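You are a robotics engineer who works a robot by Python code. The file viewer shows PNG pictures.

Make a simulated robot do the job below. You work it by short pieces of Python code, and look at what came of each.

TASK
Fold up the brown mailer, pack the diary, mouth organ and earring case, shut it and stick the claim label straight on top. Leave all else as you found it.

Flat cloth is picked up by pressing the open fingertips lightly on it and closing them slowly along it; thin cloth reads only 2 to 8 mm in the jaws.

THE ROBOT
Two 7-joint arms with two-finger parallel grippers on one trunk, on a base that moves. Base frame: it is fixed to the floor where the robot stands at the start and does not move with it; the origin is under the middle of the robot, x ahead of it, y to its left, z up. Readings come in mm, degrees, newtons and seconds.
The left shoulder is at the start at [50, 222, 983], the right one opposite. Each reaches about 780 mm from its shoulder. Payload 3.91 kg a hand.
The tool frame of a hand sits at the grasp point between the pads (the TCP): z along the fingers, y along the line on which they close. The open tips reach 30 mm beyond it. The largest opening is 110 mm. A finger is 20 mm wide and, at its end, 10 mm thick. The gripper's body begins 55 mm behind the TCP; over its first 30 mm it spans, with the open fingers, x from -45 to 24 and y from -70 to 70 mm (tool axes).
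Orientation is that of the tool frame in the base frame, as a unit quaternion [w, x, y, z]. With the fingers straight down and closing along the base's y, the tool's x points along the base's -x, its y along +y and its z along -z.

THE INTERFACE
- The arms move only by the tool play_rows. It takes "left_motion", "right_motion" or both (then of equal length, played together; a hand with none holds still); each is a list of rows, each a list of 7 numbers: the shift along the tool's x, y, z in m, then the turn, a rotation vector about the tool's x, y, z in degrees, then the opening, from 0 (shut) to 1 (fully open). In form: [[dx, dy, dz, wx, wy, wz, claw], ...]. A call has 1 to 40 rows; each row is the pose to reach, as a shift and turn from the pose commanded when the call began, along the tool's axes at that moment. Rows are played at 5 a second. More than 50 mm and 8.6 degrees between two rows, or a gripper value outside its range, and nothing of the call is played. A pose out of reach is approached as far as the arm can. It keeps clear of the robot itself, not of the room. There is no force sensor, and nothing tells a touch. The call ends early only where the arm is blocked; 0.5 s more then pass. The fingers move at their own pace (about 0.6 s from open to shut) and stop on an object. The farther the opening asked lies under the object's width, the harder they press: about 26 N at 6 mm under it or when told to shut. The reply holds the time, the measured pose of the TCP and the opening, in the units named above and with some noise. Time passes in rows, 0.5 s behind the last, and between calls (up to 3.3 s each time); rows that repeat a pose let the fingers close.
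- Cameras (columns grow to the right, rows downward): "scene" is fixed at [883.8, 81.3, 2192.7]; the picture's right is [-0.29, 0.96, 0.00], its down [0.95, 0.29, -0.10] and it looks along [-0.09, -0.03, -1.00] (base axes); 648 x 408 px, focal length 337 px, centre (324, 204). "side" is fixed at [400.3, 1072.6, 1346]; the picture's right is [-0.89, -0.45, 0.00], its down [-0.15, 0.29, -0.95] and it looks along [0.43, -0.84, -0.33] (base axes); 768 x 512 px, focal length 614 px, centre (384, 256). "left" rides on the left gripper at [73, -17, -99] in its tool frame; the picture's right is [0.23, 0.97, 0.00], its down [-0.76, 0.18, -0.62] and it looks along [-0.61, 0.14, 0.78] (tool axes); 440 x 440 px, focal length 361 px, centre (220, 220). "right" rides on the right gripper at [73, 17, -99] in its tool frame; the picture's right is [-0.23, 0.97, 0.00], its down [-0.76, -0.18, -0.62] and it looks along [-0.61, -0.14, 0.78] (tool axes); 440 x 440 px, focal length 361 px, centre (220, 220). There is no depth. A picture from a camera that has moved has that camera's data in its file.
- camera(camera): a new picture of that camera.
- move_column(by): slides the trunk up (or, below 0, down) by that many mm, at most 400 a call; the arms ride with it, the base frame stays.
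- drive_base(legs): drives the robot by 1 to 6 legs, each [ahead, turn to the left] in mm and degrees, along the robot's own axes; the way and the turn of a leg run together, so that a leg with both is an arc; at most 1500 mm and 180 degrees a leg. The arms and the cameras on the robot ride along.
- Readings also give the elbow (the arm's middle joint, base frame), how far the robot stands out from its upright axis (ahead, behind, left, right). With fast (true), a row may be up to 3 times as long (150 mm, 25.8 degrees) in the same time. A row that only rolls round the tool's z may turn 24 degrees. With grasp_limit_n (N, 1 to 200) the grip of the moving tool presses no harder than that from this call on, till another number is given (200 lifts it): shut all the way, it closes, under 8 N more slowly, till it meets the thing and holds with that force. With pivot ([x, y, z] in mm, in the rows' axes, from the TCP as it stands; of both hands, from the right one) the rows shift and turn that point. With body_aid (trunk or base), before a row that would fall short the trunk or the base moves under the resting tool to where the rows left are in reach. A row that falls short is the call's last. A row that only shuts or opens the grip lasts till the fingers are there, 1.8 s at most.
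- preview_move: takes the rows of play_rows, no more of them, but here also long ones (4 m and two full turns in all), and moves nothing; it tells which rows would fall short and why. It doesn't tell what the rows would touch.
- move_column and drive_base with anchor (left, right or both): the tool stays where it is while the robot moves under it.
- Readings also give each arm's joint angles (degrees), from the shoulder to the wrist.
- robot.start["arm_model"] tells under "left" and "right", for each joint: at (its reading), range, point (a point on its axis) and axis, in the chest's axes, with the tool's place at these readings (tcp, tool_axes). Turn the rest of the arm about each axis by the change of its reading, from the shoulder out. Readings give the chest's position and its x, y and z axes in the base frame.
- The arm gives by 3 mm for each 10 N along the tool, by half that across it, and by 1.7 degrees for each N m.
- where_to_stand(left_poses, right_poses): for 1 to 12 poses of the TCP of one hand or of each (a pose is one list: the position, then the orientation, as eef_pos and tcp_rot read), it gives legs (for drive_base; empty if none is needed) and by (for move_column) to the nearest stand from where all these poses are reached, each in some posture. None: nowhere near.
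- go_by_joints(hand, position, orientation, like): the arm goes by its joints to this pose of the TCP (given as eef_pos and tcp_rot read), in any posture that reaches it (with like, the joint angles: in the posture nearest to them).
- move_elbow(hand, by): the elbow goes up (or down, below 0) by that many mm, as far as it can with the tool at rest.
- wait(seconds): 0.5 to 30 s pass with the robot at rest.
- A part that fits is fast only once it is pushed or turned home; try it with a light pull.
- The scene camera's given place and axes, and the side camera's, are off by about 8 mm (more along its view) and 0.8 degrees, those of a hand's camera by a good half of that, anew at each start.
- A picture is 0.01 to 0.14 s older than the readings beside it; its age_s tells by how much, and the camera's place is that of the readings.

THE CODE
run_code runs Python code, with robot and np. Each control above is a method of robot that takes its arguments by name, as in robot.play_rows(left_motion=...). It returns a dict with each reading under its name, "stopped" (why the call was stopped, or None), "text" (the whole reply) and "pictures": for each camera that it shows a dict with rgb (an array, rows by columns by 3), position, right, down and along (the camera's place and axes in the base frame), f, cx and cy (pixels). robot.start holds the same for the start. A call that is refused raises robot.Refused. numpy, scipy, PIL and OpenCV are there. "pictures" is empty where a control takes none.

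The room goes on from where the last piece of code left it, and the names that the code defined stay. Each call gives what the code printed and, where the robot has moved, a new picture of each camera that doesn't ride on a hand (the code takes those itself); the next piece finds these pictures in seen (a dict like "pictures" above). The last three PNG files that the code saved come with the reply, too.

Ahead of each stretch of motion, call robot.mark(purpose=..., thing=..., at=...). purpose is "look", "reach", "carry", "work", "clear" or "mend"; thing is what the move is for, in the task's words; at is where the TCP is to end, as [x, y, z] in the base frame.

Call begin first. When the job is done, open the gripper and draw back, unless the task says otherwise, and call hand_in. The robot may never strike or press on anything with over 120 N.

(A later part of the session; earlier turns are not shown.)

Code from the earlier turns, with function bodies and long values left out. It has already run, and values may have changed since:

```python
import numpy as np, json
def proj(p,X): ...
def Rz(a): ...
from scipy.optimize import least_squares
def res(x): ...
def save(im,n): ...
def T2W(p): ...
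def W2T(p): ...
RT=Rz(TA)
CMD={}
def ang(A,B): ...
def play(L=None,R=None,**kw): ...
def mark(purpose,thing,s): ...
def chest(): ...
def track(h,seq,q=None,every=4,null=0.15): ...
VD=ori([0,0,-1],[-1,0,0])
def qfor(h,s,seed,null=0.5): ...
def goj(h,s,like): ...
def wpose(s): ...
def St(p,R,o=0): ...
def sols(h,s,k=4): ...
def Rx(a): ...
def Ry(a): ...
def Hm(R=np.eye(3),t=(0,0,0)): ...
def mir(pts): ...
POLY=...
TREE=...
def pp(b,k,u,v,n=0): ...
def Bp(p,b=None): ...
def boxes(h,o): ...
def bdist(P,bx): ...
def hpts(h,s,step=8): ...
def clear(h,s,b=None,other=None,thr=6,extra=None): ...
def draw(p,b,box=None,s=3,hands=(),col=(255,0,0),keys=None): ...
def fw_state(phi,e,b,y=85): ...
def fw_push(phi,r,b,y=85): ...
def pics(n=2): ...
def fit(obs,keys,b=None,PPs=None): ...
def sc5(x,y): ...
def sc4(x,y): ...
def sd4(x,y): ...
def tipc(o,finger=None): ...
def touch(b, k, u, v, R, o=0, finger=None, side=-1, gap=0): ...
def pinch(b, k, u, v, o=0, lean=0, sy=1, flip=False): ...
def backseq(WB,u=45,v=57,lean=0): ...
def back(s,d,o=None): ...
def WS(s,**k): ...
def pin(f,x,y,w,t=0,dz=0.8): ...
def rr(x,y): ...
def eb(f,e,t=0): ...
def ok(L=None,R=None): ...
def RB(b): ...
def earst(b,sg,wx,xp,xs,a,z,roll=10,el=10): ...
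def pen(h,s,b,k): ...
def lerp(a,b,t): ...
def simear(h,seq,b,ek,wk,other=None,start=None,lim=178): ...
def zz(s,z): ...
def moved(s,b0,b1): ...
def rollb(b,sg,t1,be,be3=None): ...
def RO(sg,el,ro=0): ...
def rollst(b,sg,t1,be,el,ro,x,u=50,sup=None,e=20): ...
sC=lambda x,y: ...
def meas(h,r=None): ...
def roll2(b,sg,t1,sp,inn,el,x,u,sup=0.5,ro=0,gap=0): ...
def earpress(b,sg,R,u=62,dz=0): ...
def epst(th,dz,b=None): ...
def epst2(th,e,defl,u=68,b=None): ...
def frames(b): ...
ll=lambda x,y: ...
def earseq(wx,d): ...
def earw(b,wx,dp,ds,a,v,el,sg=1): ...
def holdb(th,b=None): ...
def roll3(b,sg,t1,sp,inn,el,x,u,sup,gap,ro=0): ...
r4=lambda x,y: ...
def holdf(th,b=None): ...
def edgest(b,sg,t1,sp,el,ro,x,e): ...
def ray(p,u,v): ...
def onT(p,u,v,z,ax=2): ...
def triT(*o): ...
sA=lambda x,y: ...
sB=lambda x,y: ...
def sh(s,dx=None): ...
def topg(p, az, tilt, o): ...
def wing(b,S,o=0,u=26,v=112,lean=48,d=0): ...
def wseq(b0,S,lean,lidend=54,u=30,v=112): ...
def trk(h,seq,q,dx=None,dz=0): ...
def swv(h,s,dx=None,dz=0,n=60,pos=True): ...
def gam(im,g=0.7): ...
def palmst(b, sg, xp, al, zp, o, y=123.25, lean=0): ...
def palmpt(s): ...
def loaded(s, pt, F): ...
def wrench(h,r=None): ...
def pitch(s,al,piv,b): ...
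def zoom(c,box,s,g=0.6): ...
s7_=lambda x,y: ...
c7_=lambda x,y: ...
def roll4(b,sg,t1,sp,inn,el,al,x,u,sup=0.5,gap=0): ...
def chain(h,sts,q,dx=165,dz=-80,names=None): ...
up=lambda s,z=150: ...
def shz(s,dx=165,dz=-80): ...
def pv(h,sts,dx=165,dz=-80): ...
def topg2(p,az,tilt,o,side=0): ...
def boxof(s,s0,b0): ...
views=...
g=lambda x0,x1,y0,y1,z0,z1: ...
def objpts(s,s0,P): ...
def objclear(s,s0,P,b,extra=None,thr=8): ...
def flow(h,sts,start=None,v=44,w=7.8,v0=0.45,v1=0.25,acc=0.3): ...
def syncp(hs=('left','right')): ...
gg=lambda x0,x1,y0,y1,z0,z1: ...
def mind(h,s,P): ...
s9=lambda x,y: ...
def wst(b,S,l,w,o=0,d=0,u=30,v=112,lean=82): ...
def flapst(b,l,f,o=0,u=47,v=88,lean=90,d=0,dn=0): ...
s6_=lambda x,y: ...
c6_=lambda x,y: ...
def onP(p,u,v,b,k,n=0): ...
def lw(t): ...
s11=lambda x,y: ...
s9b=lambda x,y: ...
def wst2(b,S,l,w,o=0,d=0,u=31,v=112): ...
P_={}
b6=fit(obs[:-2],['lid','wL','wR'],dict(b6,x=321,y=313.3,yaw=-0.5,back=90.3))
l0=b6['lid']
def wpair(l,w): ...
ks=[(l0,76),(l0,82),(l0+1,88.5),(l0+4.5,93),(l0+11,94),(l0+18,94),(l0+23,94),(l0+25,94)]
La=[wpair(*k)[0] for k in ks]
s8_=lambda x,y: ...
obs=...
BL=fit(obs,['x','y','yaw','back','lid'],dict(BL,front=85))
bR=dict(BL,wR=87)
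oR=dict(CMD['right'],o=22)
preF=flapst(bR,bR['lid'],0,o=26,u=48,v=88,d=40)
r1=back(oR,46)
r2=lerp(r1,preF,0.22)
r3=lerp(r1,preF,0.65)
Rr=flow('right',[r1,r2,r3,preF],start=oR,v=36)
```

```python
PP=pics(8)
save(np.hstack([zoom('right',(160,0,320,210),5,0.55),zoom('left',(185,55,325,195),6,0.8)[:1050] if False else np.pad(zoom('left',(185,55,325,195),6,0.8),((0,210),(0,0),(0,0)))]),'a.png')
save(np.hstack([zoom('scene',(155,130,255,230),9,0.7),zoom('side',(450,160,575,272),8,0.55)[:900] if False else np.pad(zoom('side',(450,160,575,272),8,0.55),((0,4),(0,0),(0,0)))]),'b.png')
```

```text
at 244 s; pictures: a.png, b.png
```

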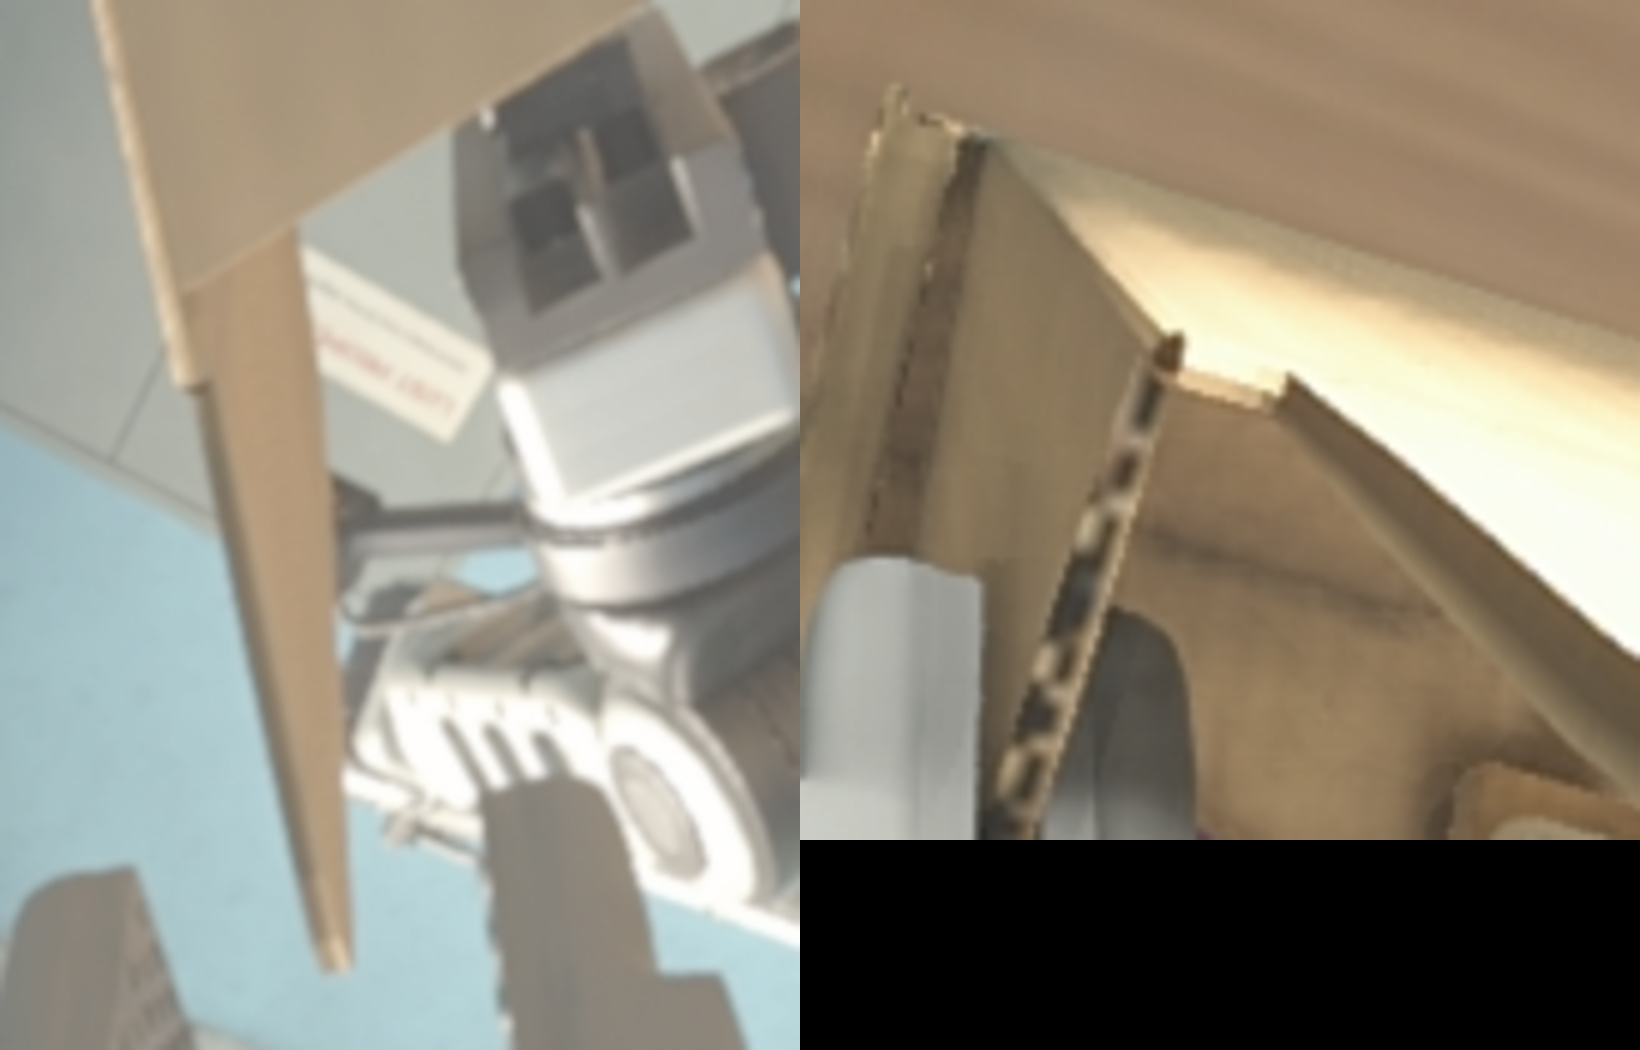

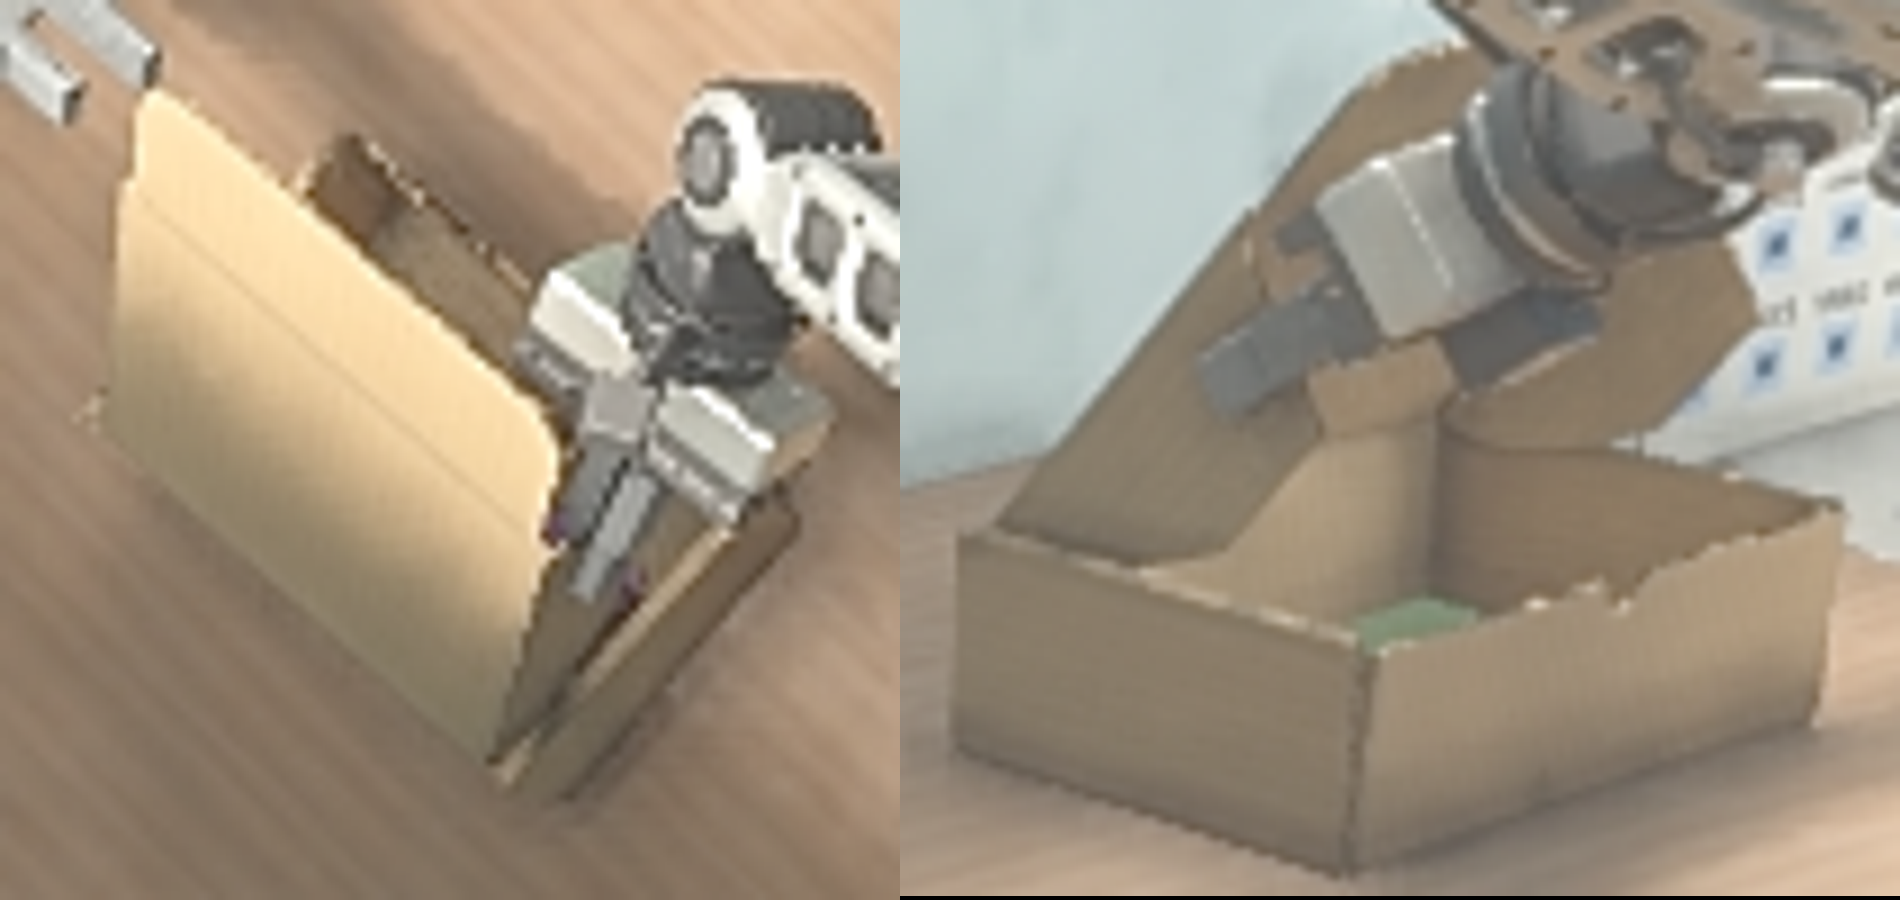

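```python
rz=lambda x,y:(160+x/5,y/5);lz=lambda x,y:(185+(x-800)/6,55+y/6);cz=lambda x,y:(155+x/9,130+y/9);sz=lambda x,y:(450+(x-900)/8,160+y/8)
A_=triT((PP['right'],*rz(184,385)),(PP['scene'],*cz(125,178)));print('lid R',A_)
B_=triT((PP['left'],*lz(1178,378)),(PP['side'],*sz(1252,210)),(PP['scene'],*cz(553,548)));print('lid L',B_,np.linalg.norm(A_[0]-B_[0]))
H_=triT((PP['left'],*lz(995,142)),(PP['side'],*sz(1000,525)),(PP['scene'],*cz(490,762)));print('hinge L',H_,np.linalg.norm(H_[0]-B_[0]))
print('outL top back',triT((PP['left'],*lz(895,92)),(PP['side'],*sz(957,537)),(PP['scene'],*cz(505,795))))
print('front top L',triT((PP['side'],*sz(1377,657)),(PP['scene'],*cz(785,492))),'front top R',triT((PP['side'],*sz(1843,510)),(PP['scene'],*cz(352,135))))
G0=dict(Ll=159.,Hb=75.5,Wl=115.2)
def setg(g): TREE['flap']=('lid',(g['Ll'],0),0);TREE['lid']=('back',(g['Hb'],0),0);TREE['wL']=('lid',(0,g['Wl']),90);TREE['wR']=('lid',(0,-g['Wl']),-90)
def OBSF(g): return [('right','lid',g['Ll'],-g['Wl']-.5,0,*rz(184,385)),('scene','lid',g['Ll'],-g['Wl']-.5,-1,*cz(125,178)),('left','lid',g['Ll'],g['Wl'],0,*lz(1178,378)),('side','lid',g['Ll'],g['Wl']+.5,-1,*sz(1252,210)),('scene','lid',g['Ll'],g['Wl']+.5,-1,*cz(553,548)),
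 ('left','lid',0,g['Wl'],-1,*lz(995,142)),('side','lid',0,g['Wl']+1,-1,*sz(1000,525)),('scene','lid',0,g['Wl'],-1,*cz(490,762)),('scene','lid',0,-g['Wl'],-1,*cz(103,420)),
 ('left','outL',75,-82.5,0,*lz(895,92)),('side','outL',75,-82.5,-1,*sz(957,537)),('side','outL',0,-82.5,-1,*sz(950,745)),('side','outL',0,82.5,-1,*sz(1345,876)),('side','outL',75,82.5,-1,*sz(1358,655)),
 ('side','front',75,-123.5,-1,*sz(1377,657)),('side','front',75,123.5,-1,*sz(1843,510)),('side','front',0,123.5,-1,*sz(1815,720)),('scene','front',75,123.5,-1,*cz(352,135)),('scene','outL',0,82.5,-1,*cz(800,522)),('scene','outL',0,-82.5,-1,*cz(565,800))]
keys=['x','y','z','yaw','front','back','lid'];gk=['Ll','Hb','Wl']
def res(x):
    bb=dict(bR,**dict(zip(keys,x)));g_=dict(zip(gk,x[len(keys):]));setg(g_);F=frames(bb)
    return np.concatenate([(proj(PP[c],T2W((F[k]@[u,v,n,1])[:3]))-[px,py])*(1 if c in('scene','side') else 0.4) for c,k,u,v,n,px,py in OBSF(g_)]+[[0.6*(bb['z']-3.6),0.5*(g_['Hb']-75.5),0.3*(g_['Wl']-115.2)]])
s=least_squares(res,[bR[k] for k in keys]+[G0[k] for k in gk]);print(dict(zip(keys+gk,s.x.round(1))),s.fun.round(1))
GG=dict(zip(gk,s.x[len(keys):]));setg(GG);b8=dict(bR,**dict(zip(keys,map(float,s.x))))
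print('wing edge',[onP(PP['right'],*rz(x,y),b8,'wR',-1.2) for x,y in[(183,293),(300,218),(460,118),(650,3)]])
for n in(-1.2,0,1.2): print('flap tip',onP(PP['right'],*rz(338,970),b8,'flap',n))
Mi=np.linalg.inv(frames(b8)['flap']);o,d=ray(PP['right'],*rz(338,970));o=Mi[:3,:3]@W2T(o)+Mi[:3,3];d=Mi[:3,:3]@RT.T@d
for v in(-110,-105,-100): print(v,o+d*(v-o[1])/d[1])
print('scene flap tip',[onP(PP['scene'],*cz(x,y),b8,'flap',-1.2) for x,y in[(165,92),(350,255),(520,400)]],'side',[onP(PP['side'],*sz(x,y),b8,'flap',0) for x,y in[(1400,58),(1460,40)]])
views(b8,sd=(400,70,720,310))
```

```text
lid R (array([302.3, 201.3, 203.5]), [0.1, 0.1])
lid L (array([300.9, 431.9, 202.8]), [0.8, 0.3, 1.0]) 230.60531216778156
hinge L (array([400.6, 430.2,  80.5]), [0.5, 0.2, 0.5]) 157.79819390601406
outL top back (array([407.3, 442.7,  76.3]), [1.8, 1.2, 1.2])
front top L (array([230.2, 448.2,  79.2]), [0.7, 0.7]) front top R (array([236.5, 194.3,  77.2]), [0.1, 0.1])
{'x': np.float64(323.7), 'y': np.float64(315.4), 'z': np.float64(2.9), 'yaw': np.float64(0.2), 'front': np.float64(87.0), 'back': np.float64(94.1), 'lid': np.float64(34.7), 'Ll': np.float64(157.7), 'Hb': np.float64(76.7), 'Wl': np.float64(115.5)} [ 0.7 -0.2 -0.4 -0.2  0.5 -0.2 -0.2 -0.1 -0.5 -0.2 -0.9  0.  -0.4  0.3  0.1  0.1  0.   0.3 -0.5 -0.6  0.6 -0.   0.5  0.9 -0.1  0.6  0.1 -0.6  0.2 -0.7  0.3
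 -0.4 -0.  -0.5 -0.7 -0.4  0.5  0.7 -0.2  0.3 -0.4  0.6  0.1]
wing edge [array([  0.7, 151.4]), array([  9.7, 147.9]), array([ 21.2, 143.6]), array([ 33.9, 139. ])]
flap tip [ 78.6 -79.8]
flap tip [ 69.5 -92.9]
flap tip [  60.4 -106. ]
-110 [  57.6 -110.     1.6]
-105 [  61.1 -105.     1.1]
-100 [  64.6 -100.     0.6]
scene flap tip [array([ 64.4, -97.3]), array([62.7,  0.2]), array([63.6, 88.1])] side [array([ 66.4, 102. ]), array([69.7, 76.2])]
at 244 s; pictures: a.png, b.png
```

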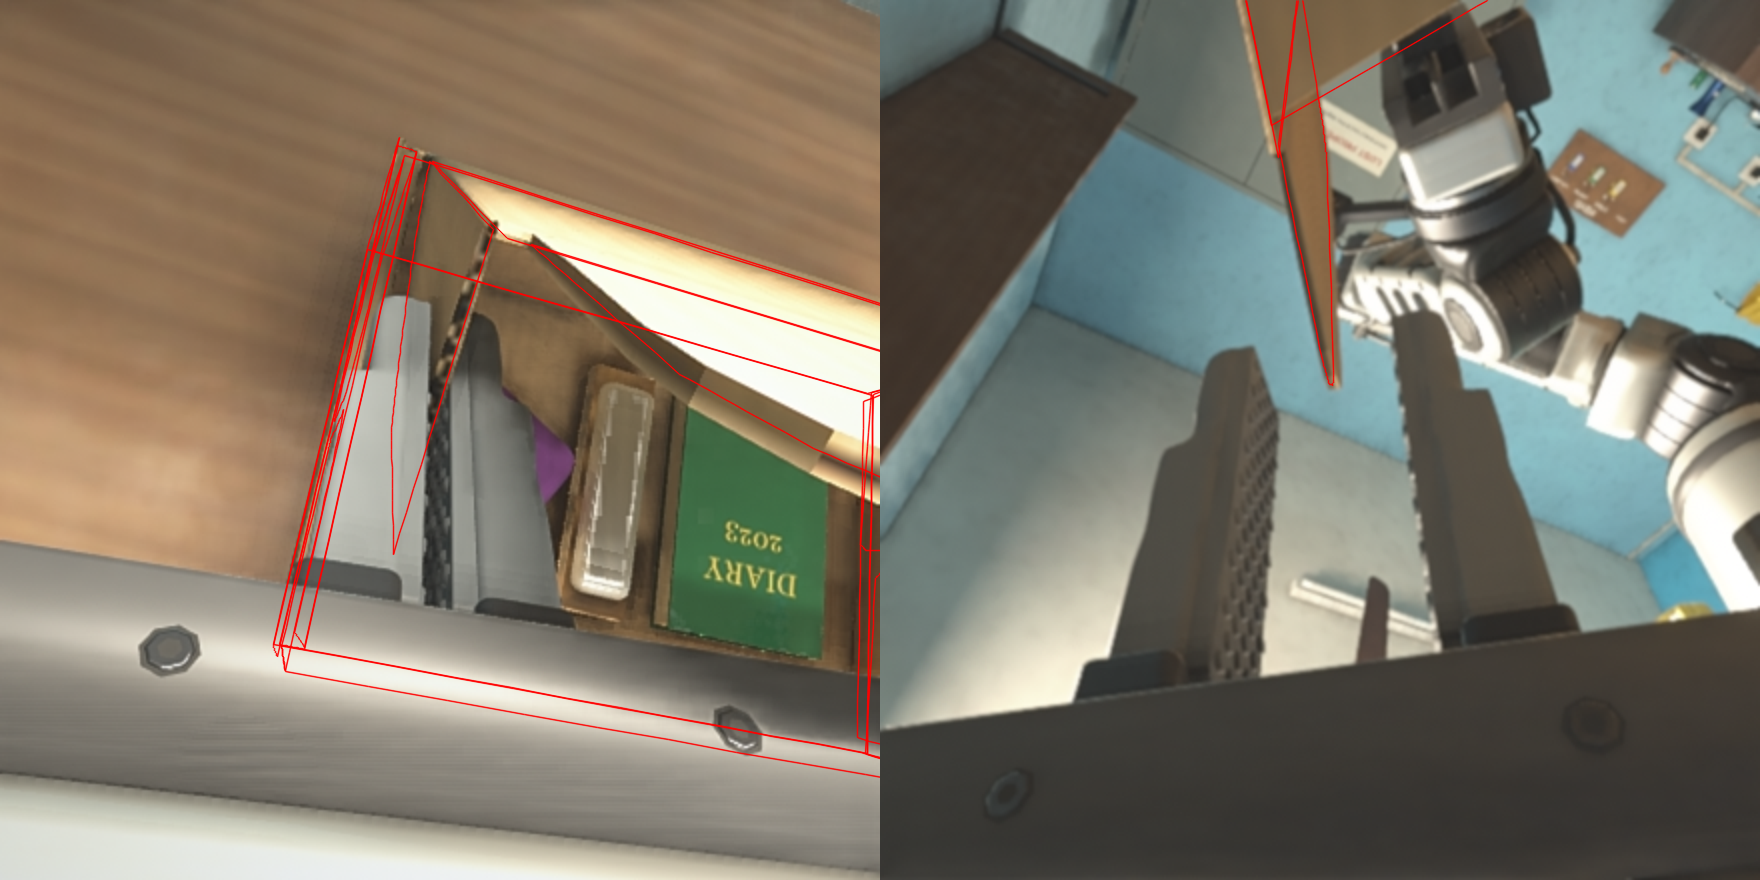

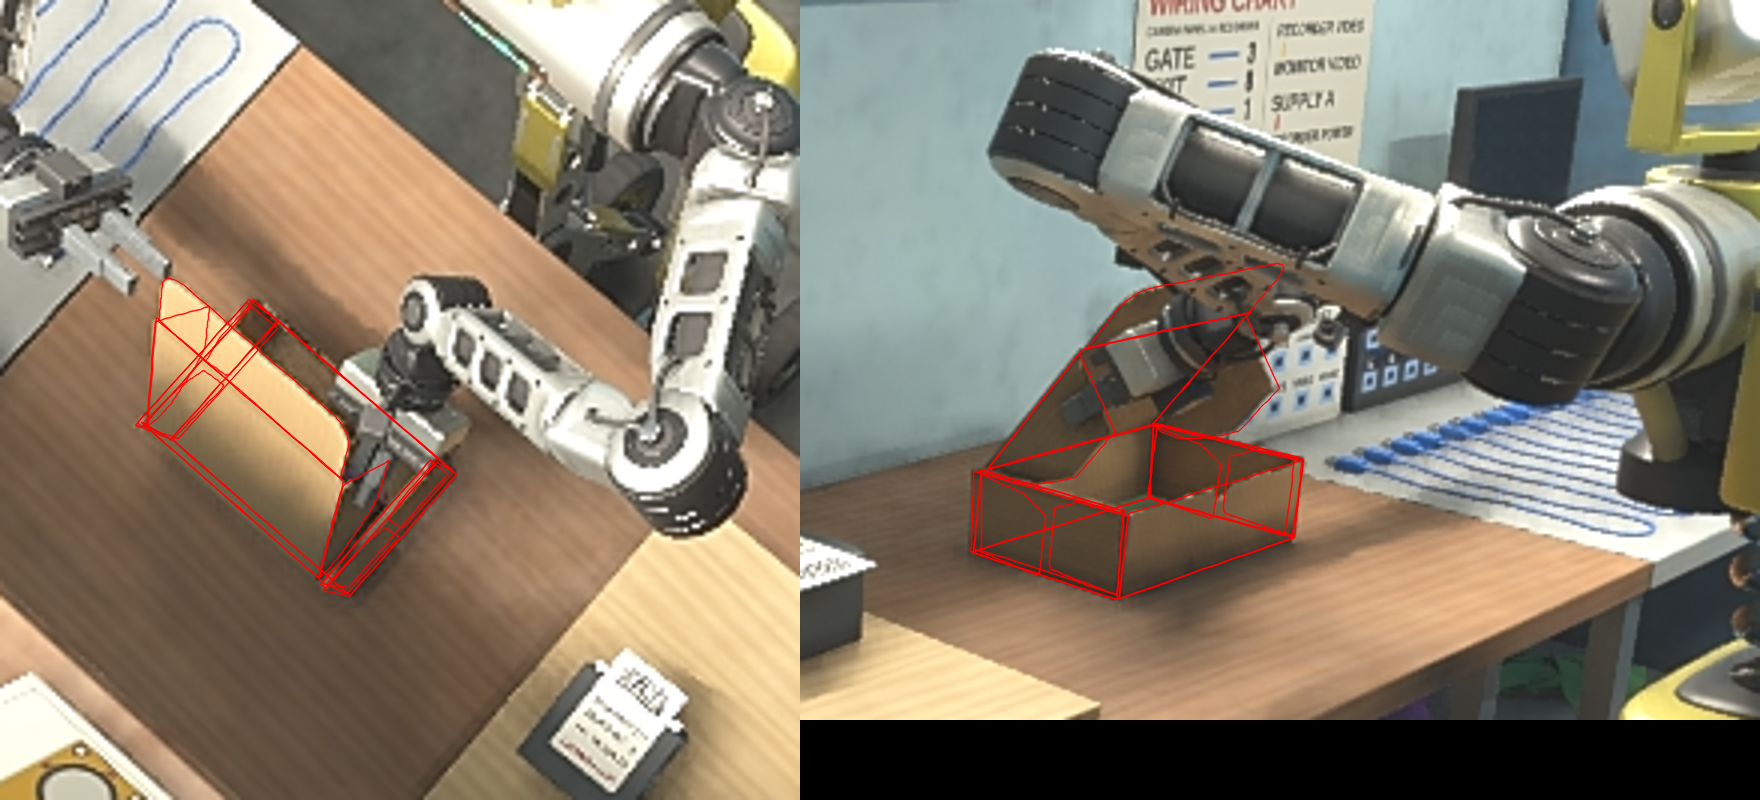

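```python
POLY['wL']=[(0,-2),(12,-3),(28,-13),(45,-33),(58,-53),(67,-70),(67,-127),(0,-151.6)];POLY['wR']=[(u,-v) for u,v in POLY['wL']]
syncp()
UF,VF=44,95
gF=flapst(b8,b8['lid'],0,o=20,u=UF,v=VF)
m_=back(gF,20,24)
Rr=flow('right',[m_,gF],v=20)
print([clear('right',b,b8,CMD['left'],thr=6) for b in Rr],CMD['right']['p'],gF['p'])
if ok(None,Rr):
    mark('reach','tuck flap of the mailer',gF);LAST=play(None,Rr)
    LAST=play(None,[dict(gF,o=0)])
    PP=pics(4);views(b8,sd=(400,70,720,310));save(zoom('right',(130,40,330,300),4,0.55),'c.png')
```

```text
['', '', '', ''] [274.1 187.3 232.5] [274.4 220.2 236.7]
preview 4 rows: every row is in reach
TEXT ["right joints allow a turn about the tool's z of: [160.0, -260.0]"]
left tipT [308.  427.4 146.3] z [0.81, 0.01, -0.59] x [0.59, 0.07, 0.81] open 2.1 q [114, 32, -123, 130, -143, 75, 117]
right tipT [273.5 218.9 235.4] z [-0.01, 1.0, 0.0] x [0.62, 0.01, -0.78] open 20.8 q [70, 59, -78, 96, -7, 55, 46]
t 245.1 stopped None chest [-178.9  314.   313. ] [345.3, -286.8, -22.6] [-369.0, 113.0] [513.0, 293.0, 437.0, 533.0]
 err right [-0.8 -1.3 -1.3] 0.4
TEXT ["right joints allow a turn about the tool's z of: [160.0, -260.0]"]
left tipT [308.  427.4 146.3] z [0.81, 0.01, -0.59] x [0.59, 0.07, 0.81] open 2.1 q [114, 32, -123, 130, -143, 75, 117]
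right tipT [273.7 218.7 235.6] z [-0.01, 1.0, 0.0] x [0.63, 0.01, -0.78] open 1.9 q [70, 59, -78, 96, -7, 54, 46]
t 245.7 stopped None chest [-178.9  314.   313. ] [345.3, -286.8, -22.6] [-369.0, 113.0] [513.0, 293.0, 437.0, 533.0]
 err right [-0.7 -1.5 -1.1] 0.4
at 246 s; pictures: scene, side, a.png, b.png, c.png
```

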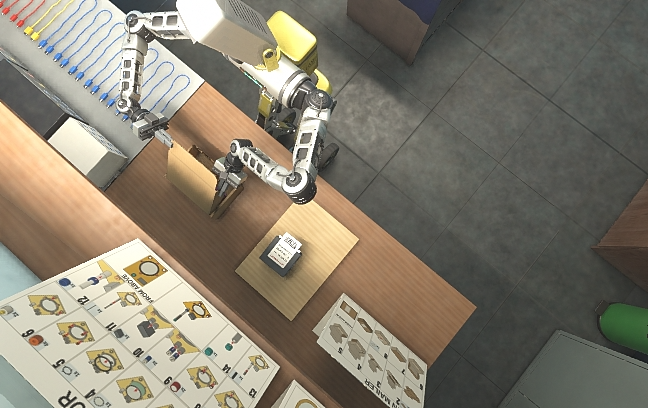

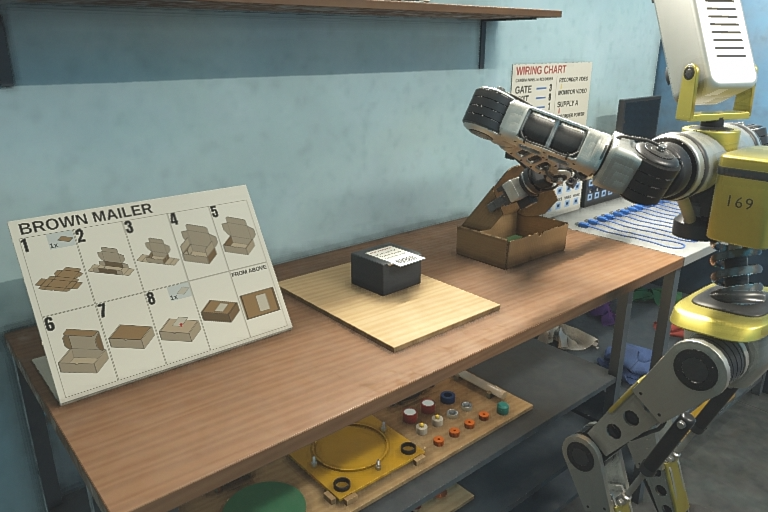

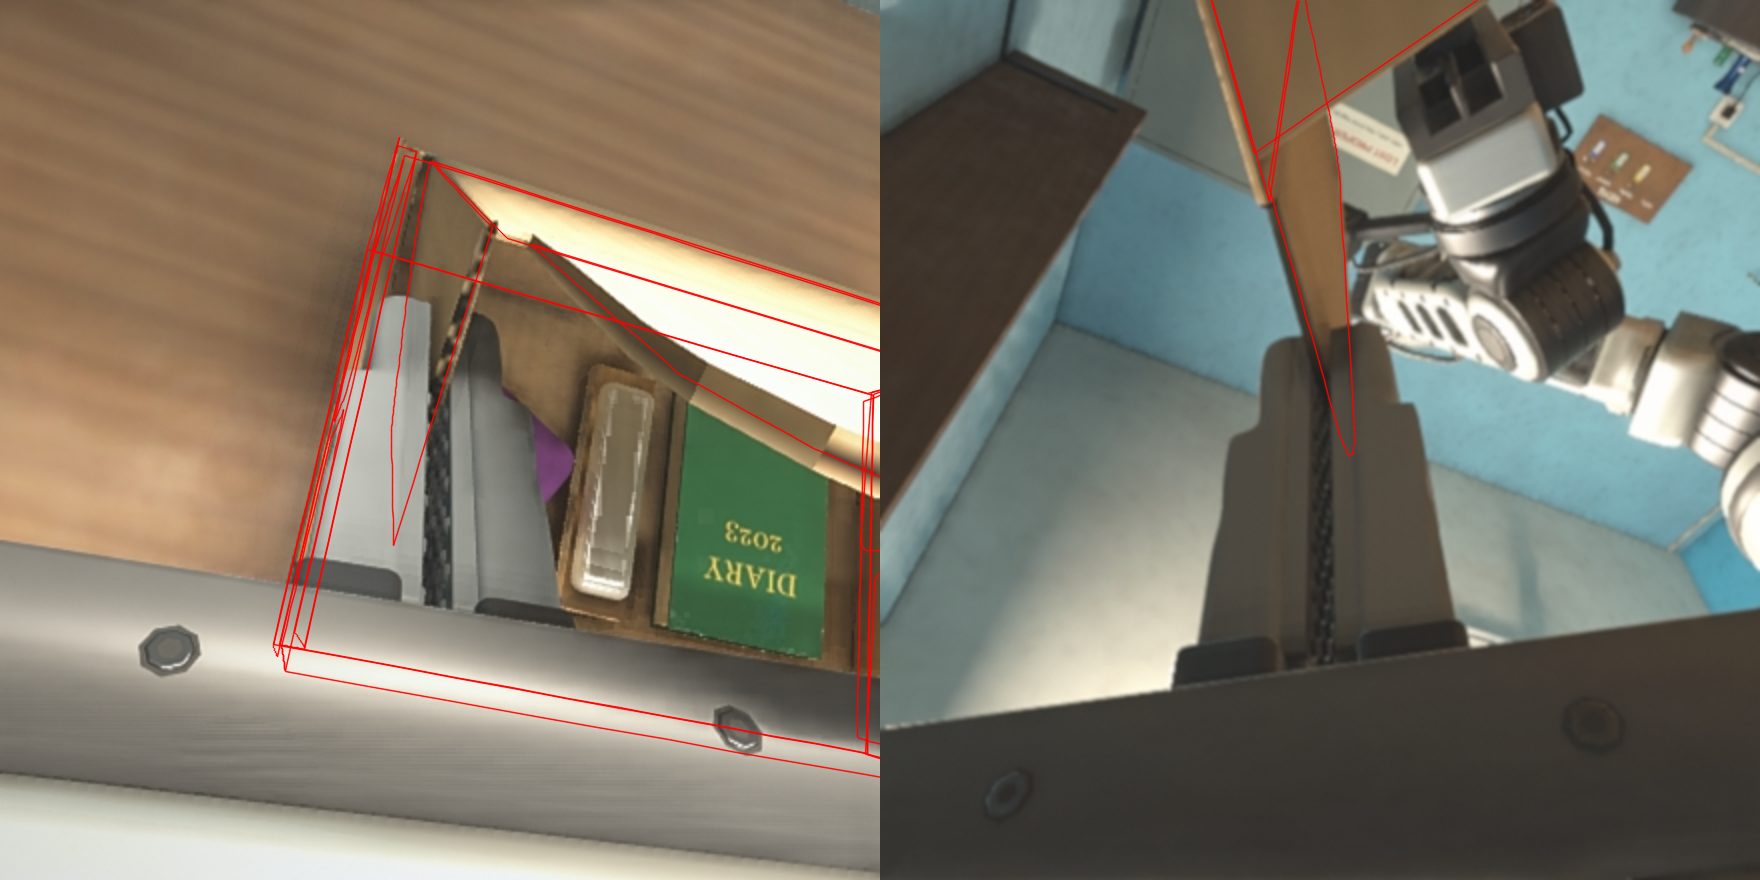

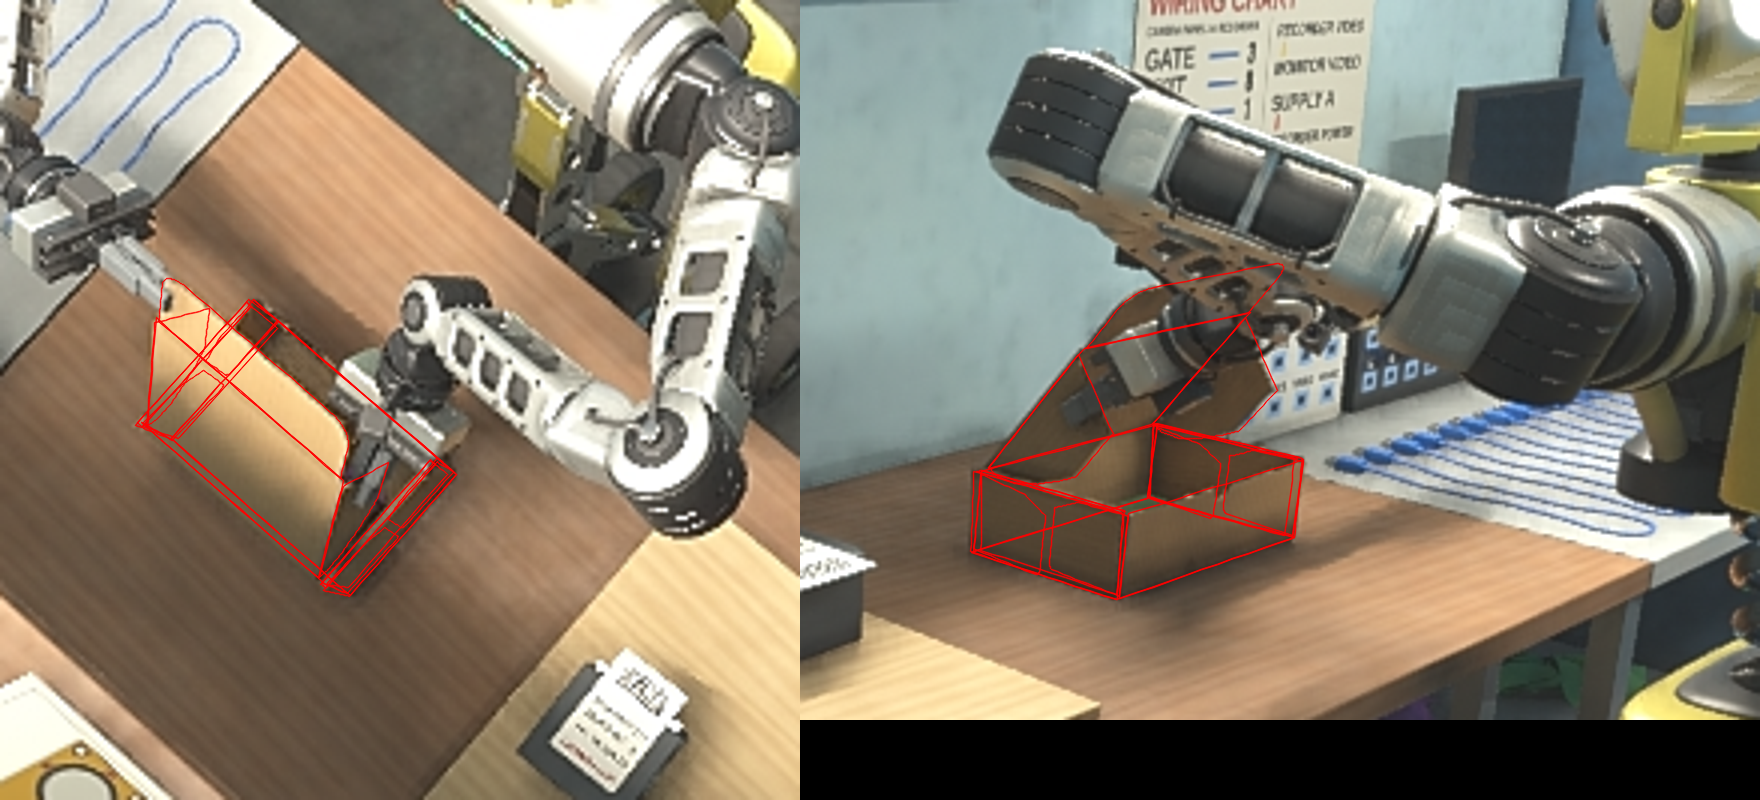

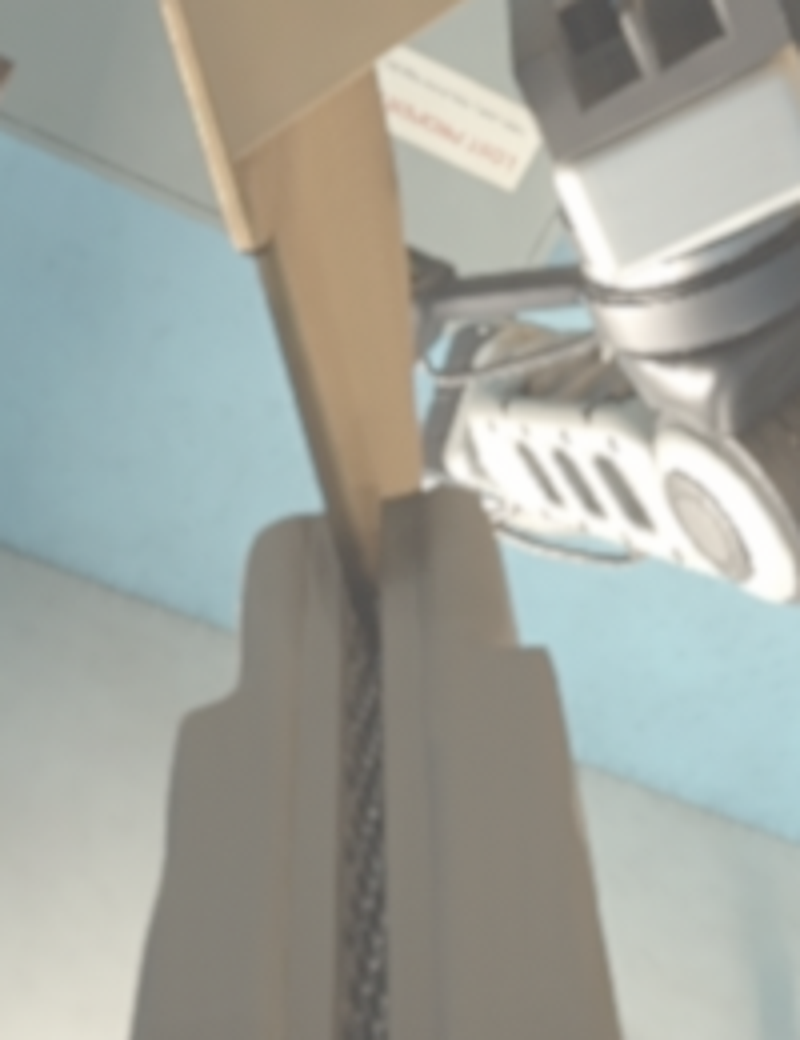

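```python
m=meas('right')
def ontool(p,u,v,m,x):
    o,d=ray(p,u,v);o=m['R'].T@(W2T(o)-m['p']);d=m['R'].T@RT.T@d;return (o+d*(x-o[0])/d[0]).round(1)
for nm,(x,y) in dict(tip_in=(383,497),tip_out=(468,488),step_thin=(517,646),step_thick=(550,650),base=(620,1030)).items(): print(nm,ontool(PP['right'],130+x/4,40+y/4,m,10))
def bs(phi,f,back_=None,b=None):
    b=b or b8;bk=b['back'] if back_ is None else back_;return dict(b,back=bk,lid=180-bk-phi,flap=f,wL=87,wR=87)
PH0=180-b8['back']-b8['lid'];print(PH0)
syncp()
GF=np.linalg.inv(frames(b8)['flap'])@Hm(CMD['right']['R'],CMD['right']['p']);print(GF[:3,3])
def fst(b,o=0):
    M=frames(b)['flap']@GF;return St(M[:3,3],M[:3,:3],o)
RL=Ry(-12)@Rz(180)@VD
def lst(b,a=60,v=15,pre=0,R=None):
    R=RL if R is None else R
    P=pp(b,'lid',a,v,-1.2);return St(P-R@np.array([-9.,0,-0.3])-[0,0,pre],R,0)
oL=dict(CMD['left'],o=22)
bA=bs(32,22)
tgtL=lst(bA,pre=-6)
l1=back(oL,46);l1['p']=l1['p']+[0,5,0]
l2=lerp(l1,tgtL,0.25);l2['p']=np.array([272,470,205.]);l2['o']=12
l3=lerp(l1,tgtL,0.65);l3['p']=np.array([322,440,208.]);l3['o']=0
l4=lerp(l1,tgtL,1.0);l4['p']=np.array([354,350,150.]);l4['o']=0
La=flow('left',[l1,l2,l3,l4,tgtL],start=oL,v=40)
n=len(La);ts=np.clip((np.arange(1,n+1)-3.5)/6.5,0,1);ts=ts*ts*(3-2*ts)
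Bs=[bs(PH0+(32-PH0)*t,22*t) for t in ts];Rr=[fst(b) for b in Bs]
for a,r_,b in zip(La,Rr,Bs): print(a['p'].round(0),round(180-b['back']-b['lid']),clear('left',a,b,r_,thr=10))
print(ok([oL]+La,[CMD['right']]+Rr));track('left',La,every=3)
```

```text
tip_in [10.   1.  -1.5]
tip_out [10.   9.1 -3.1]
step_thin [ 10.   11.6 -29.1]
step_thick [ 10.   14.1 -30.4]
base [ 10.   14.4 -67.9]
51.25837923752543
[ 43.6 -96.5   1.2]
[292. 428. 154.] 51 tip-/wL:5
[271. 432. 173.] 51 
[271. 460. 198.] 51 
[276. 469. 206.] 51 
[301. 456. 208.] 49 
[326. 434. 207.] 45 
[339. 402. 192.] 41 
[348. 371. 169.] 36 
[355. 347. 147.] 33 
[358. 335. 128.] 32 
[359. 331. 120.] 32 tip+/lid:6 tip-/lid:6
preview 12 rows: every row is in reach
True
  left 2 [ 122.   45. -115.  137. -126.   76.  103.] m 7 e 0.0
  left 5 [ 119.   34. -108.  105.  -91.   74.   71.] m 39 e 0.0
  left 8 [ 107.   14. -106.   78.  -82.   77.   63.] m 37 e 0.0
  left 10 [ 103.   11. -106.   75.  -85.   75.   64.] m 34 e 0.0
at 246 s; pictures: scene, side
```

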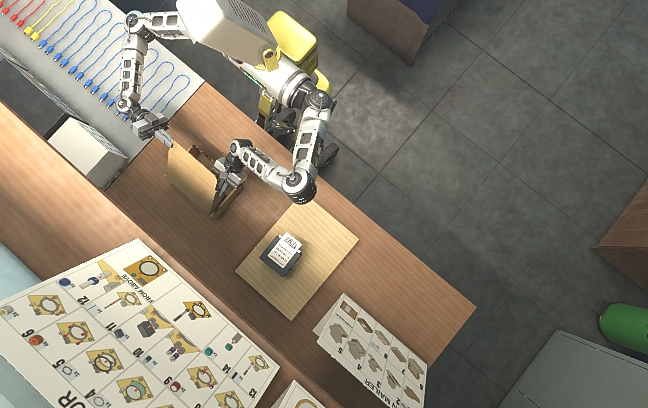

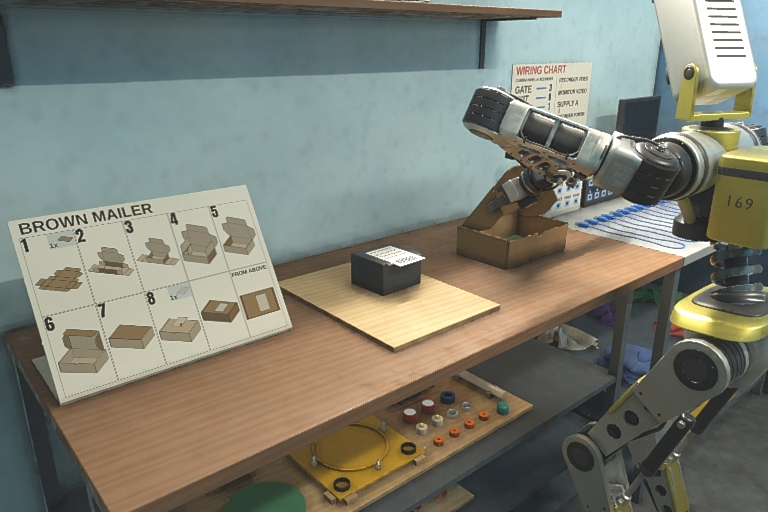

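```python
if ok([oL]+La,[CMD['right']]+Rr):
    mark('clear','left wing of the mailer lid',oL);LAST=play([oL],None)
    mark('work','lid and tuck flap of the mailer',Rr[-1]);LAST=play(La,Rr)
    PP=pics(5);views(bA,sd=(400,70,720,310));save(zoom('side',(445,160,585,280),9,0.55),'c.png')
```

```text
preview 12 rows: every row is in reach
TEXT ["left joints allow a turn about the tool's z of: [310.0, -100.0]"]
left tipT [307.8 427.6 145.5] z [0.81, 0.01, -0.59] x [0.59, 0.07, 0.81] open 22.4 q [114, 32, -123, 130, -143, 75, 117]
right tipT [273.9 218.7 235.7] z [-0.01, 1.0, 0.0] x [0.63, 0.01, -0.78] open 2.1 q [70, 59, -78, 96, -7, 54, 46]
t 246.3 stopped None chest [-178.9  314.1  312.9] [345.3, -286.7, -22.6] [-369.0, 113.0] [513.0, 293.0, 437.0, 533.0]
 err left [-0.2  0.2 -0.8] 0.3
Traceback (most recent call last):
  File "code186", line 3, in <module>
    mark('work','lid and tuck flap of the mailer',Rr[-1]);LAST=play(La,Rr)
                                                               ~~~~^^^^^^^
  File "code16", line 46, in play
    r=robot.play_rows(**{h+'_motion':rows(h,s[i:i+40]) for h,s in S.items()},**kw)
Refused: row 7 steps farther than a row can; nothing moved
at 246 s; pictures: scene, side
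```

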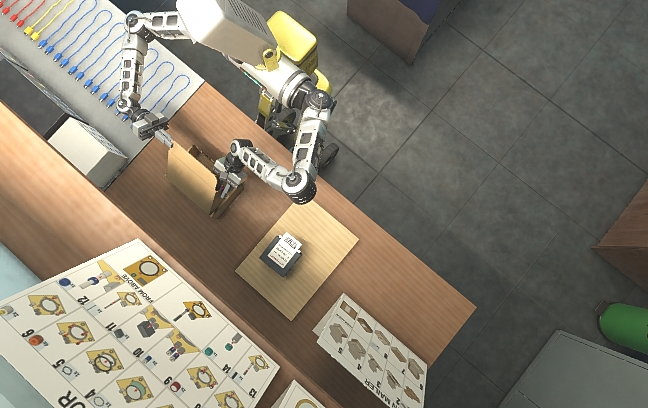

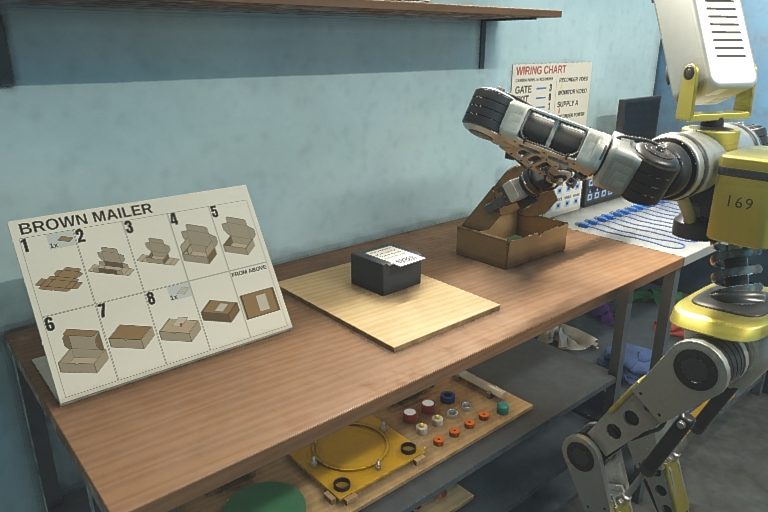

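```python
def steps(h,seq):
    P=[CMD[h]]+seq;return round(max(np.linalg.norm((a['p']-30*a['R'][:,2])-(b['p']-30*b['R'][:,2])) for a,b in zip(P,P[1:])),1),round(max(ang(a['R'],b['R']) for a,b in zip(P,P[1:])),1)
ts=[0,0,0,0.06,0.2,0.38,0.57,0.76,0.92,1,1]
Bs=[bs(PH0+(32-PH0)*t,22*t) for t in ts];Rr=[fst(b) for b in Bs]
print(steps('left',La),steps('right',Rr),[clear('left',a,b,r_,thr=9) for a,r_,b in zip(La,Rr,Bs)])
if steps('right',Rr)[1]<8.5 and ok(La,Rr):
    mark('work','lid and tuck flap of the mailer',Rr[-1]);LAST=play(La,Rr)
    PP=pics(5);views(bA,sd=(400,70,720,310));save(zoom('side',(445,160,585,280),9,0.55),'c.png')
```

```text
(np.float64(39.6), np.float64(7.7)) (np.float64(15.9), np.float64(7.8)) ['tip-/wL:5', '', '', '', '', '', '', '', '', '', 'tip+/lid:6 tip-/lid:6']
preview 11 rows: every row is in reach
TEXT ["left joints allow a turn about the tool's z of: [230.0, -110.0]", "right joints allow a turn about the tool's z of: [210.0, -210.0]"]
left tipT [359.8 331.7 119.2] z [0.2, -0.0, -0.98] x [0.98, 0.01, 0.2] open 0.0 q [108, 9, -112, 75, -78, 71, 63]
right tipT [223.5 218.9 170.2] z [-0.01, 1.0, 0.01] x [0.98, 0.01, -0.19] open 2.1 q [54, 64, -72, 104, -10, 52, -2]
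t 249.0 stopped None chest [-179.3  314.   307.8] [345.3, -286.8, -22.6] [-369.0, 113.0] [607.0, 293.0, 322.0, 548.0]
 err left [ 1.1  1.2 -0.5] 0.5
 err right [-0.2  0.3  0.8] 0.9
at 249 s; pictures: scene, side, a.png, b.png, c.png
```

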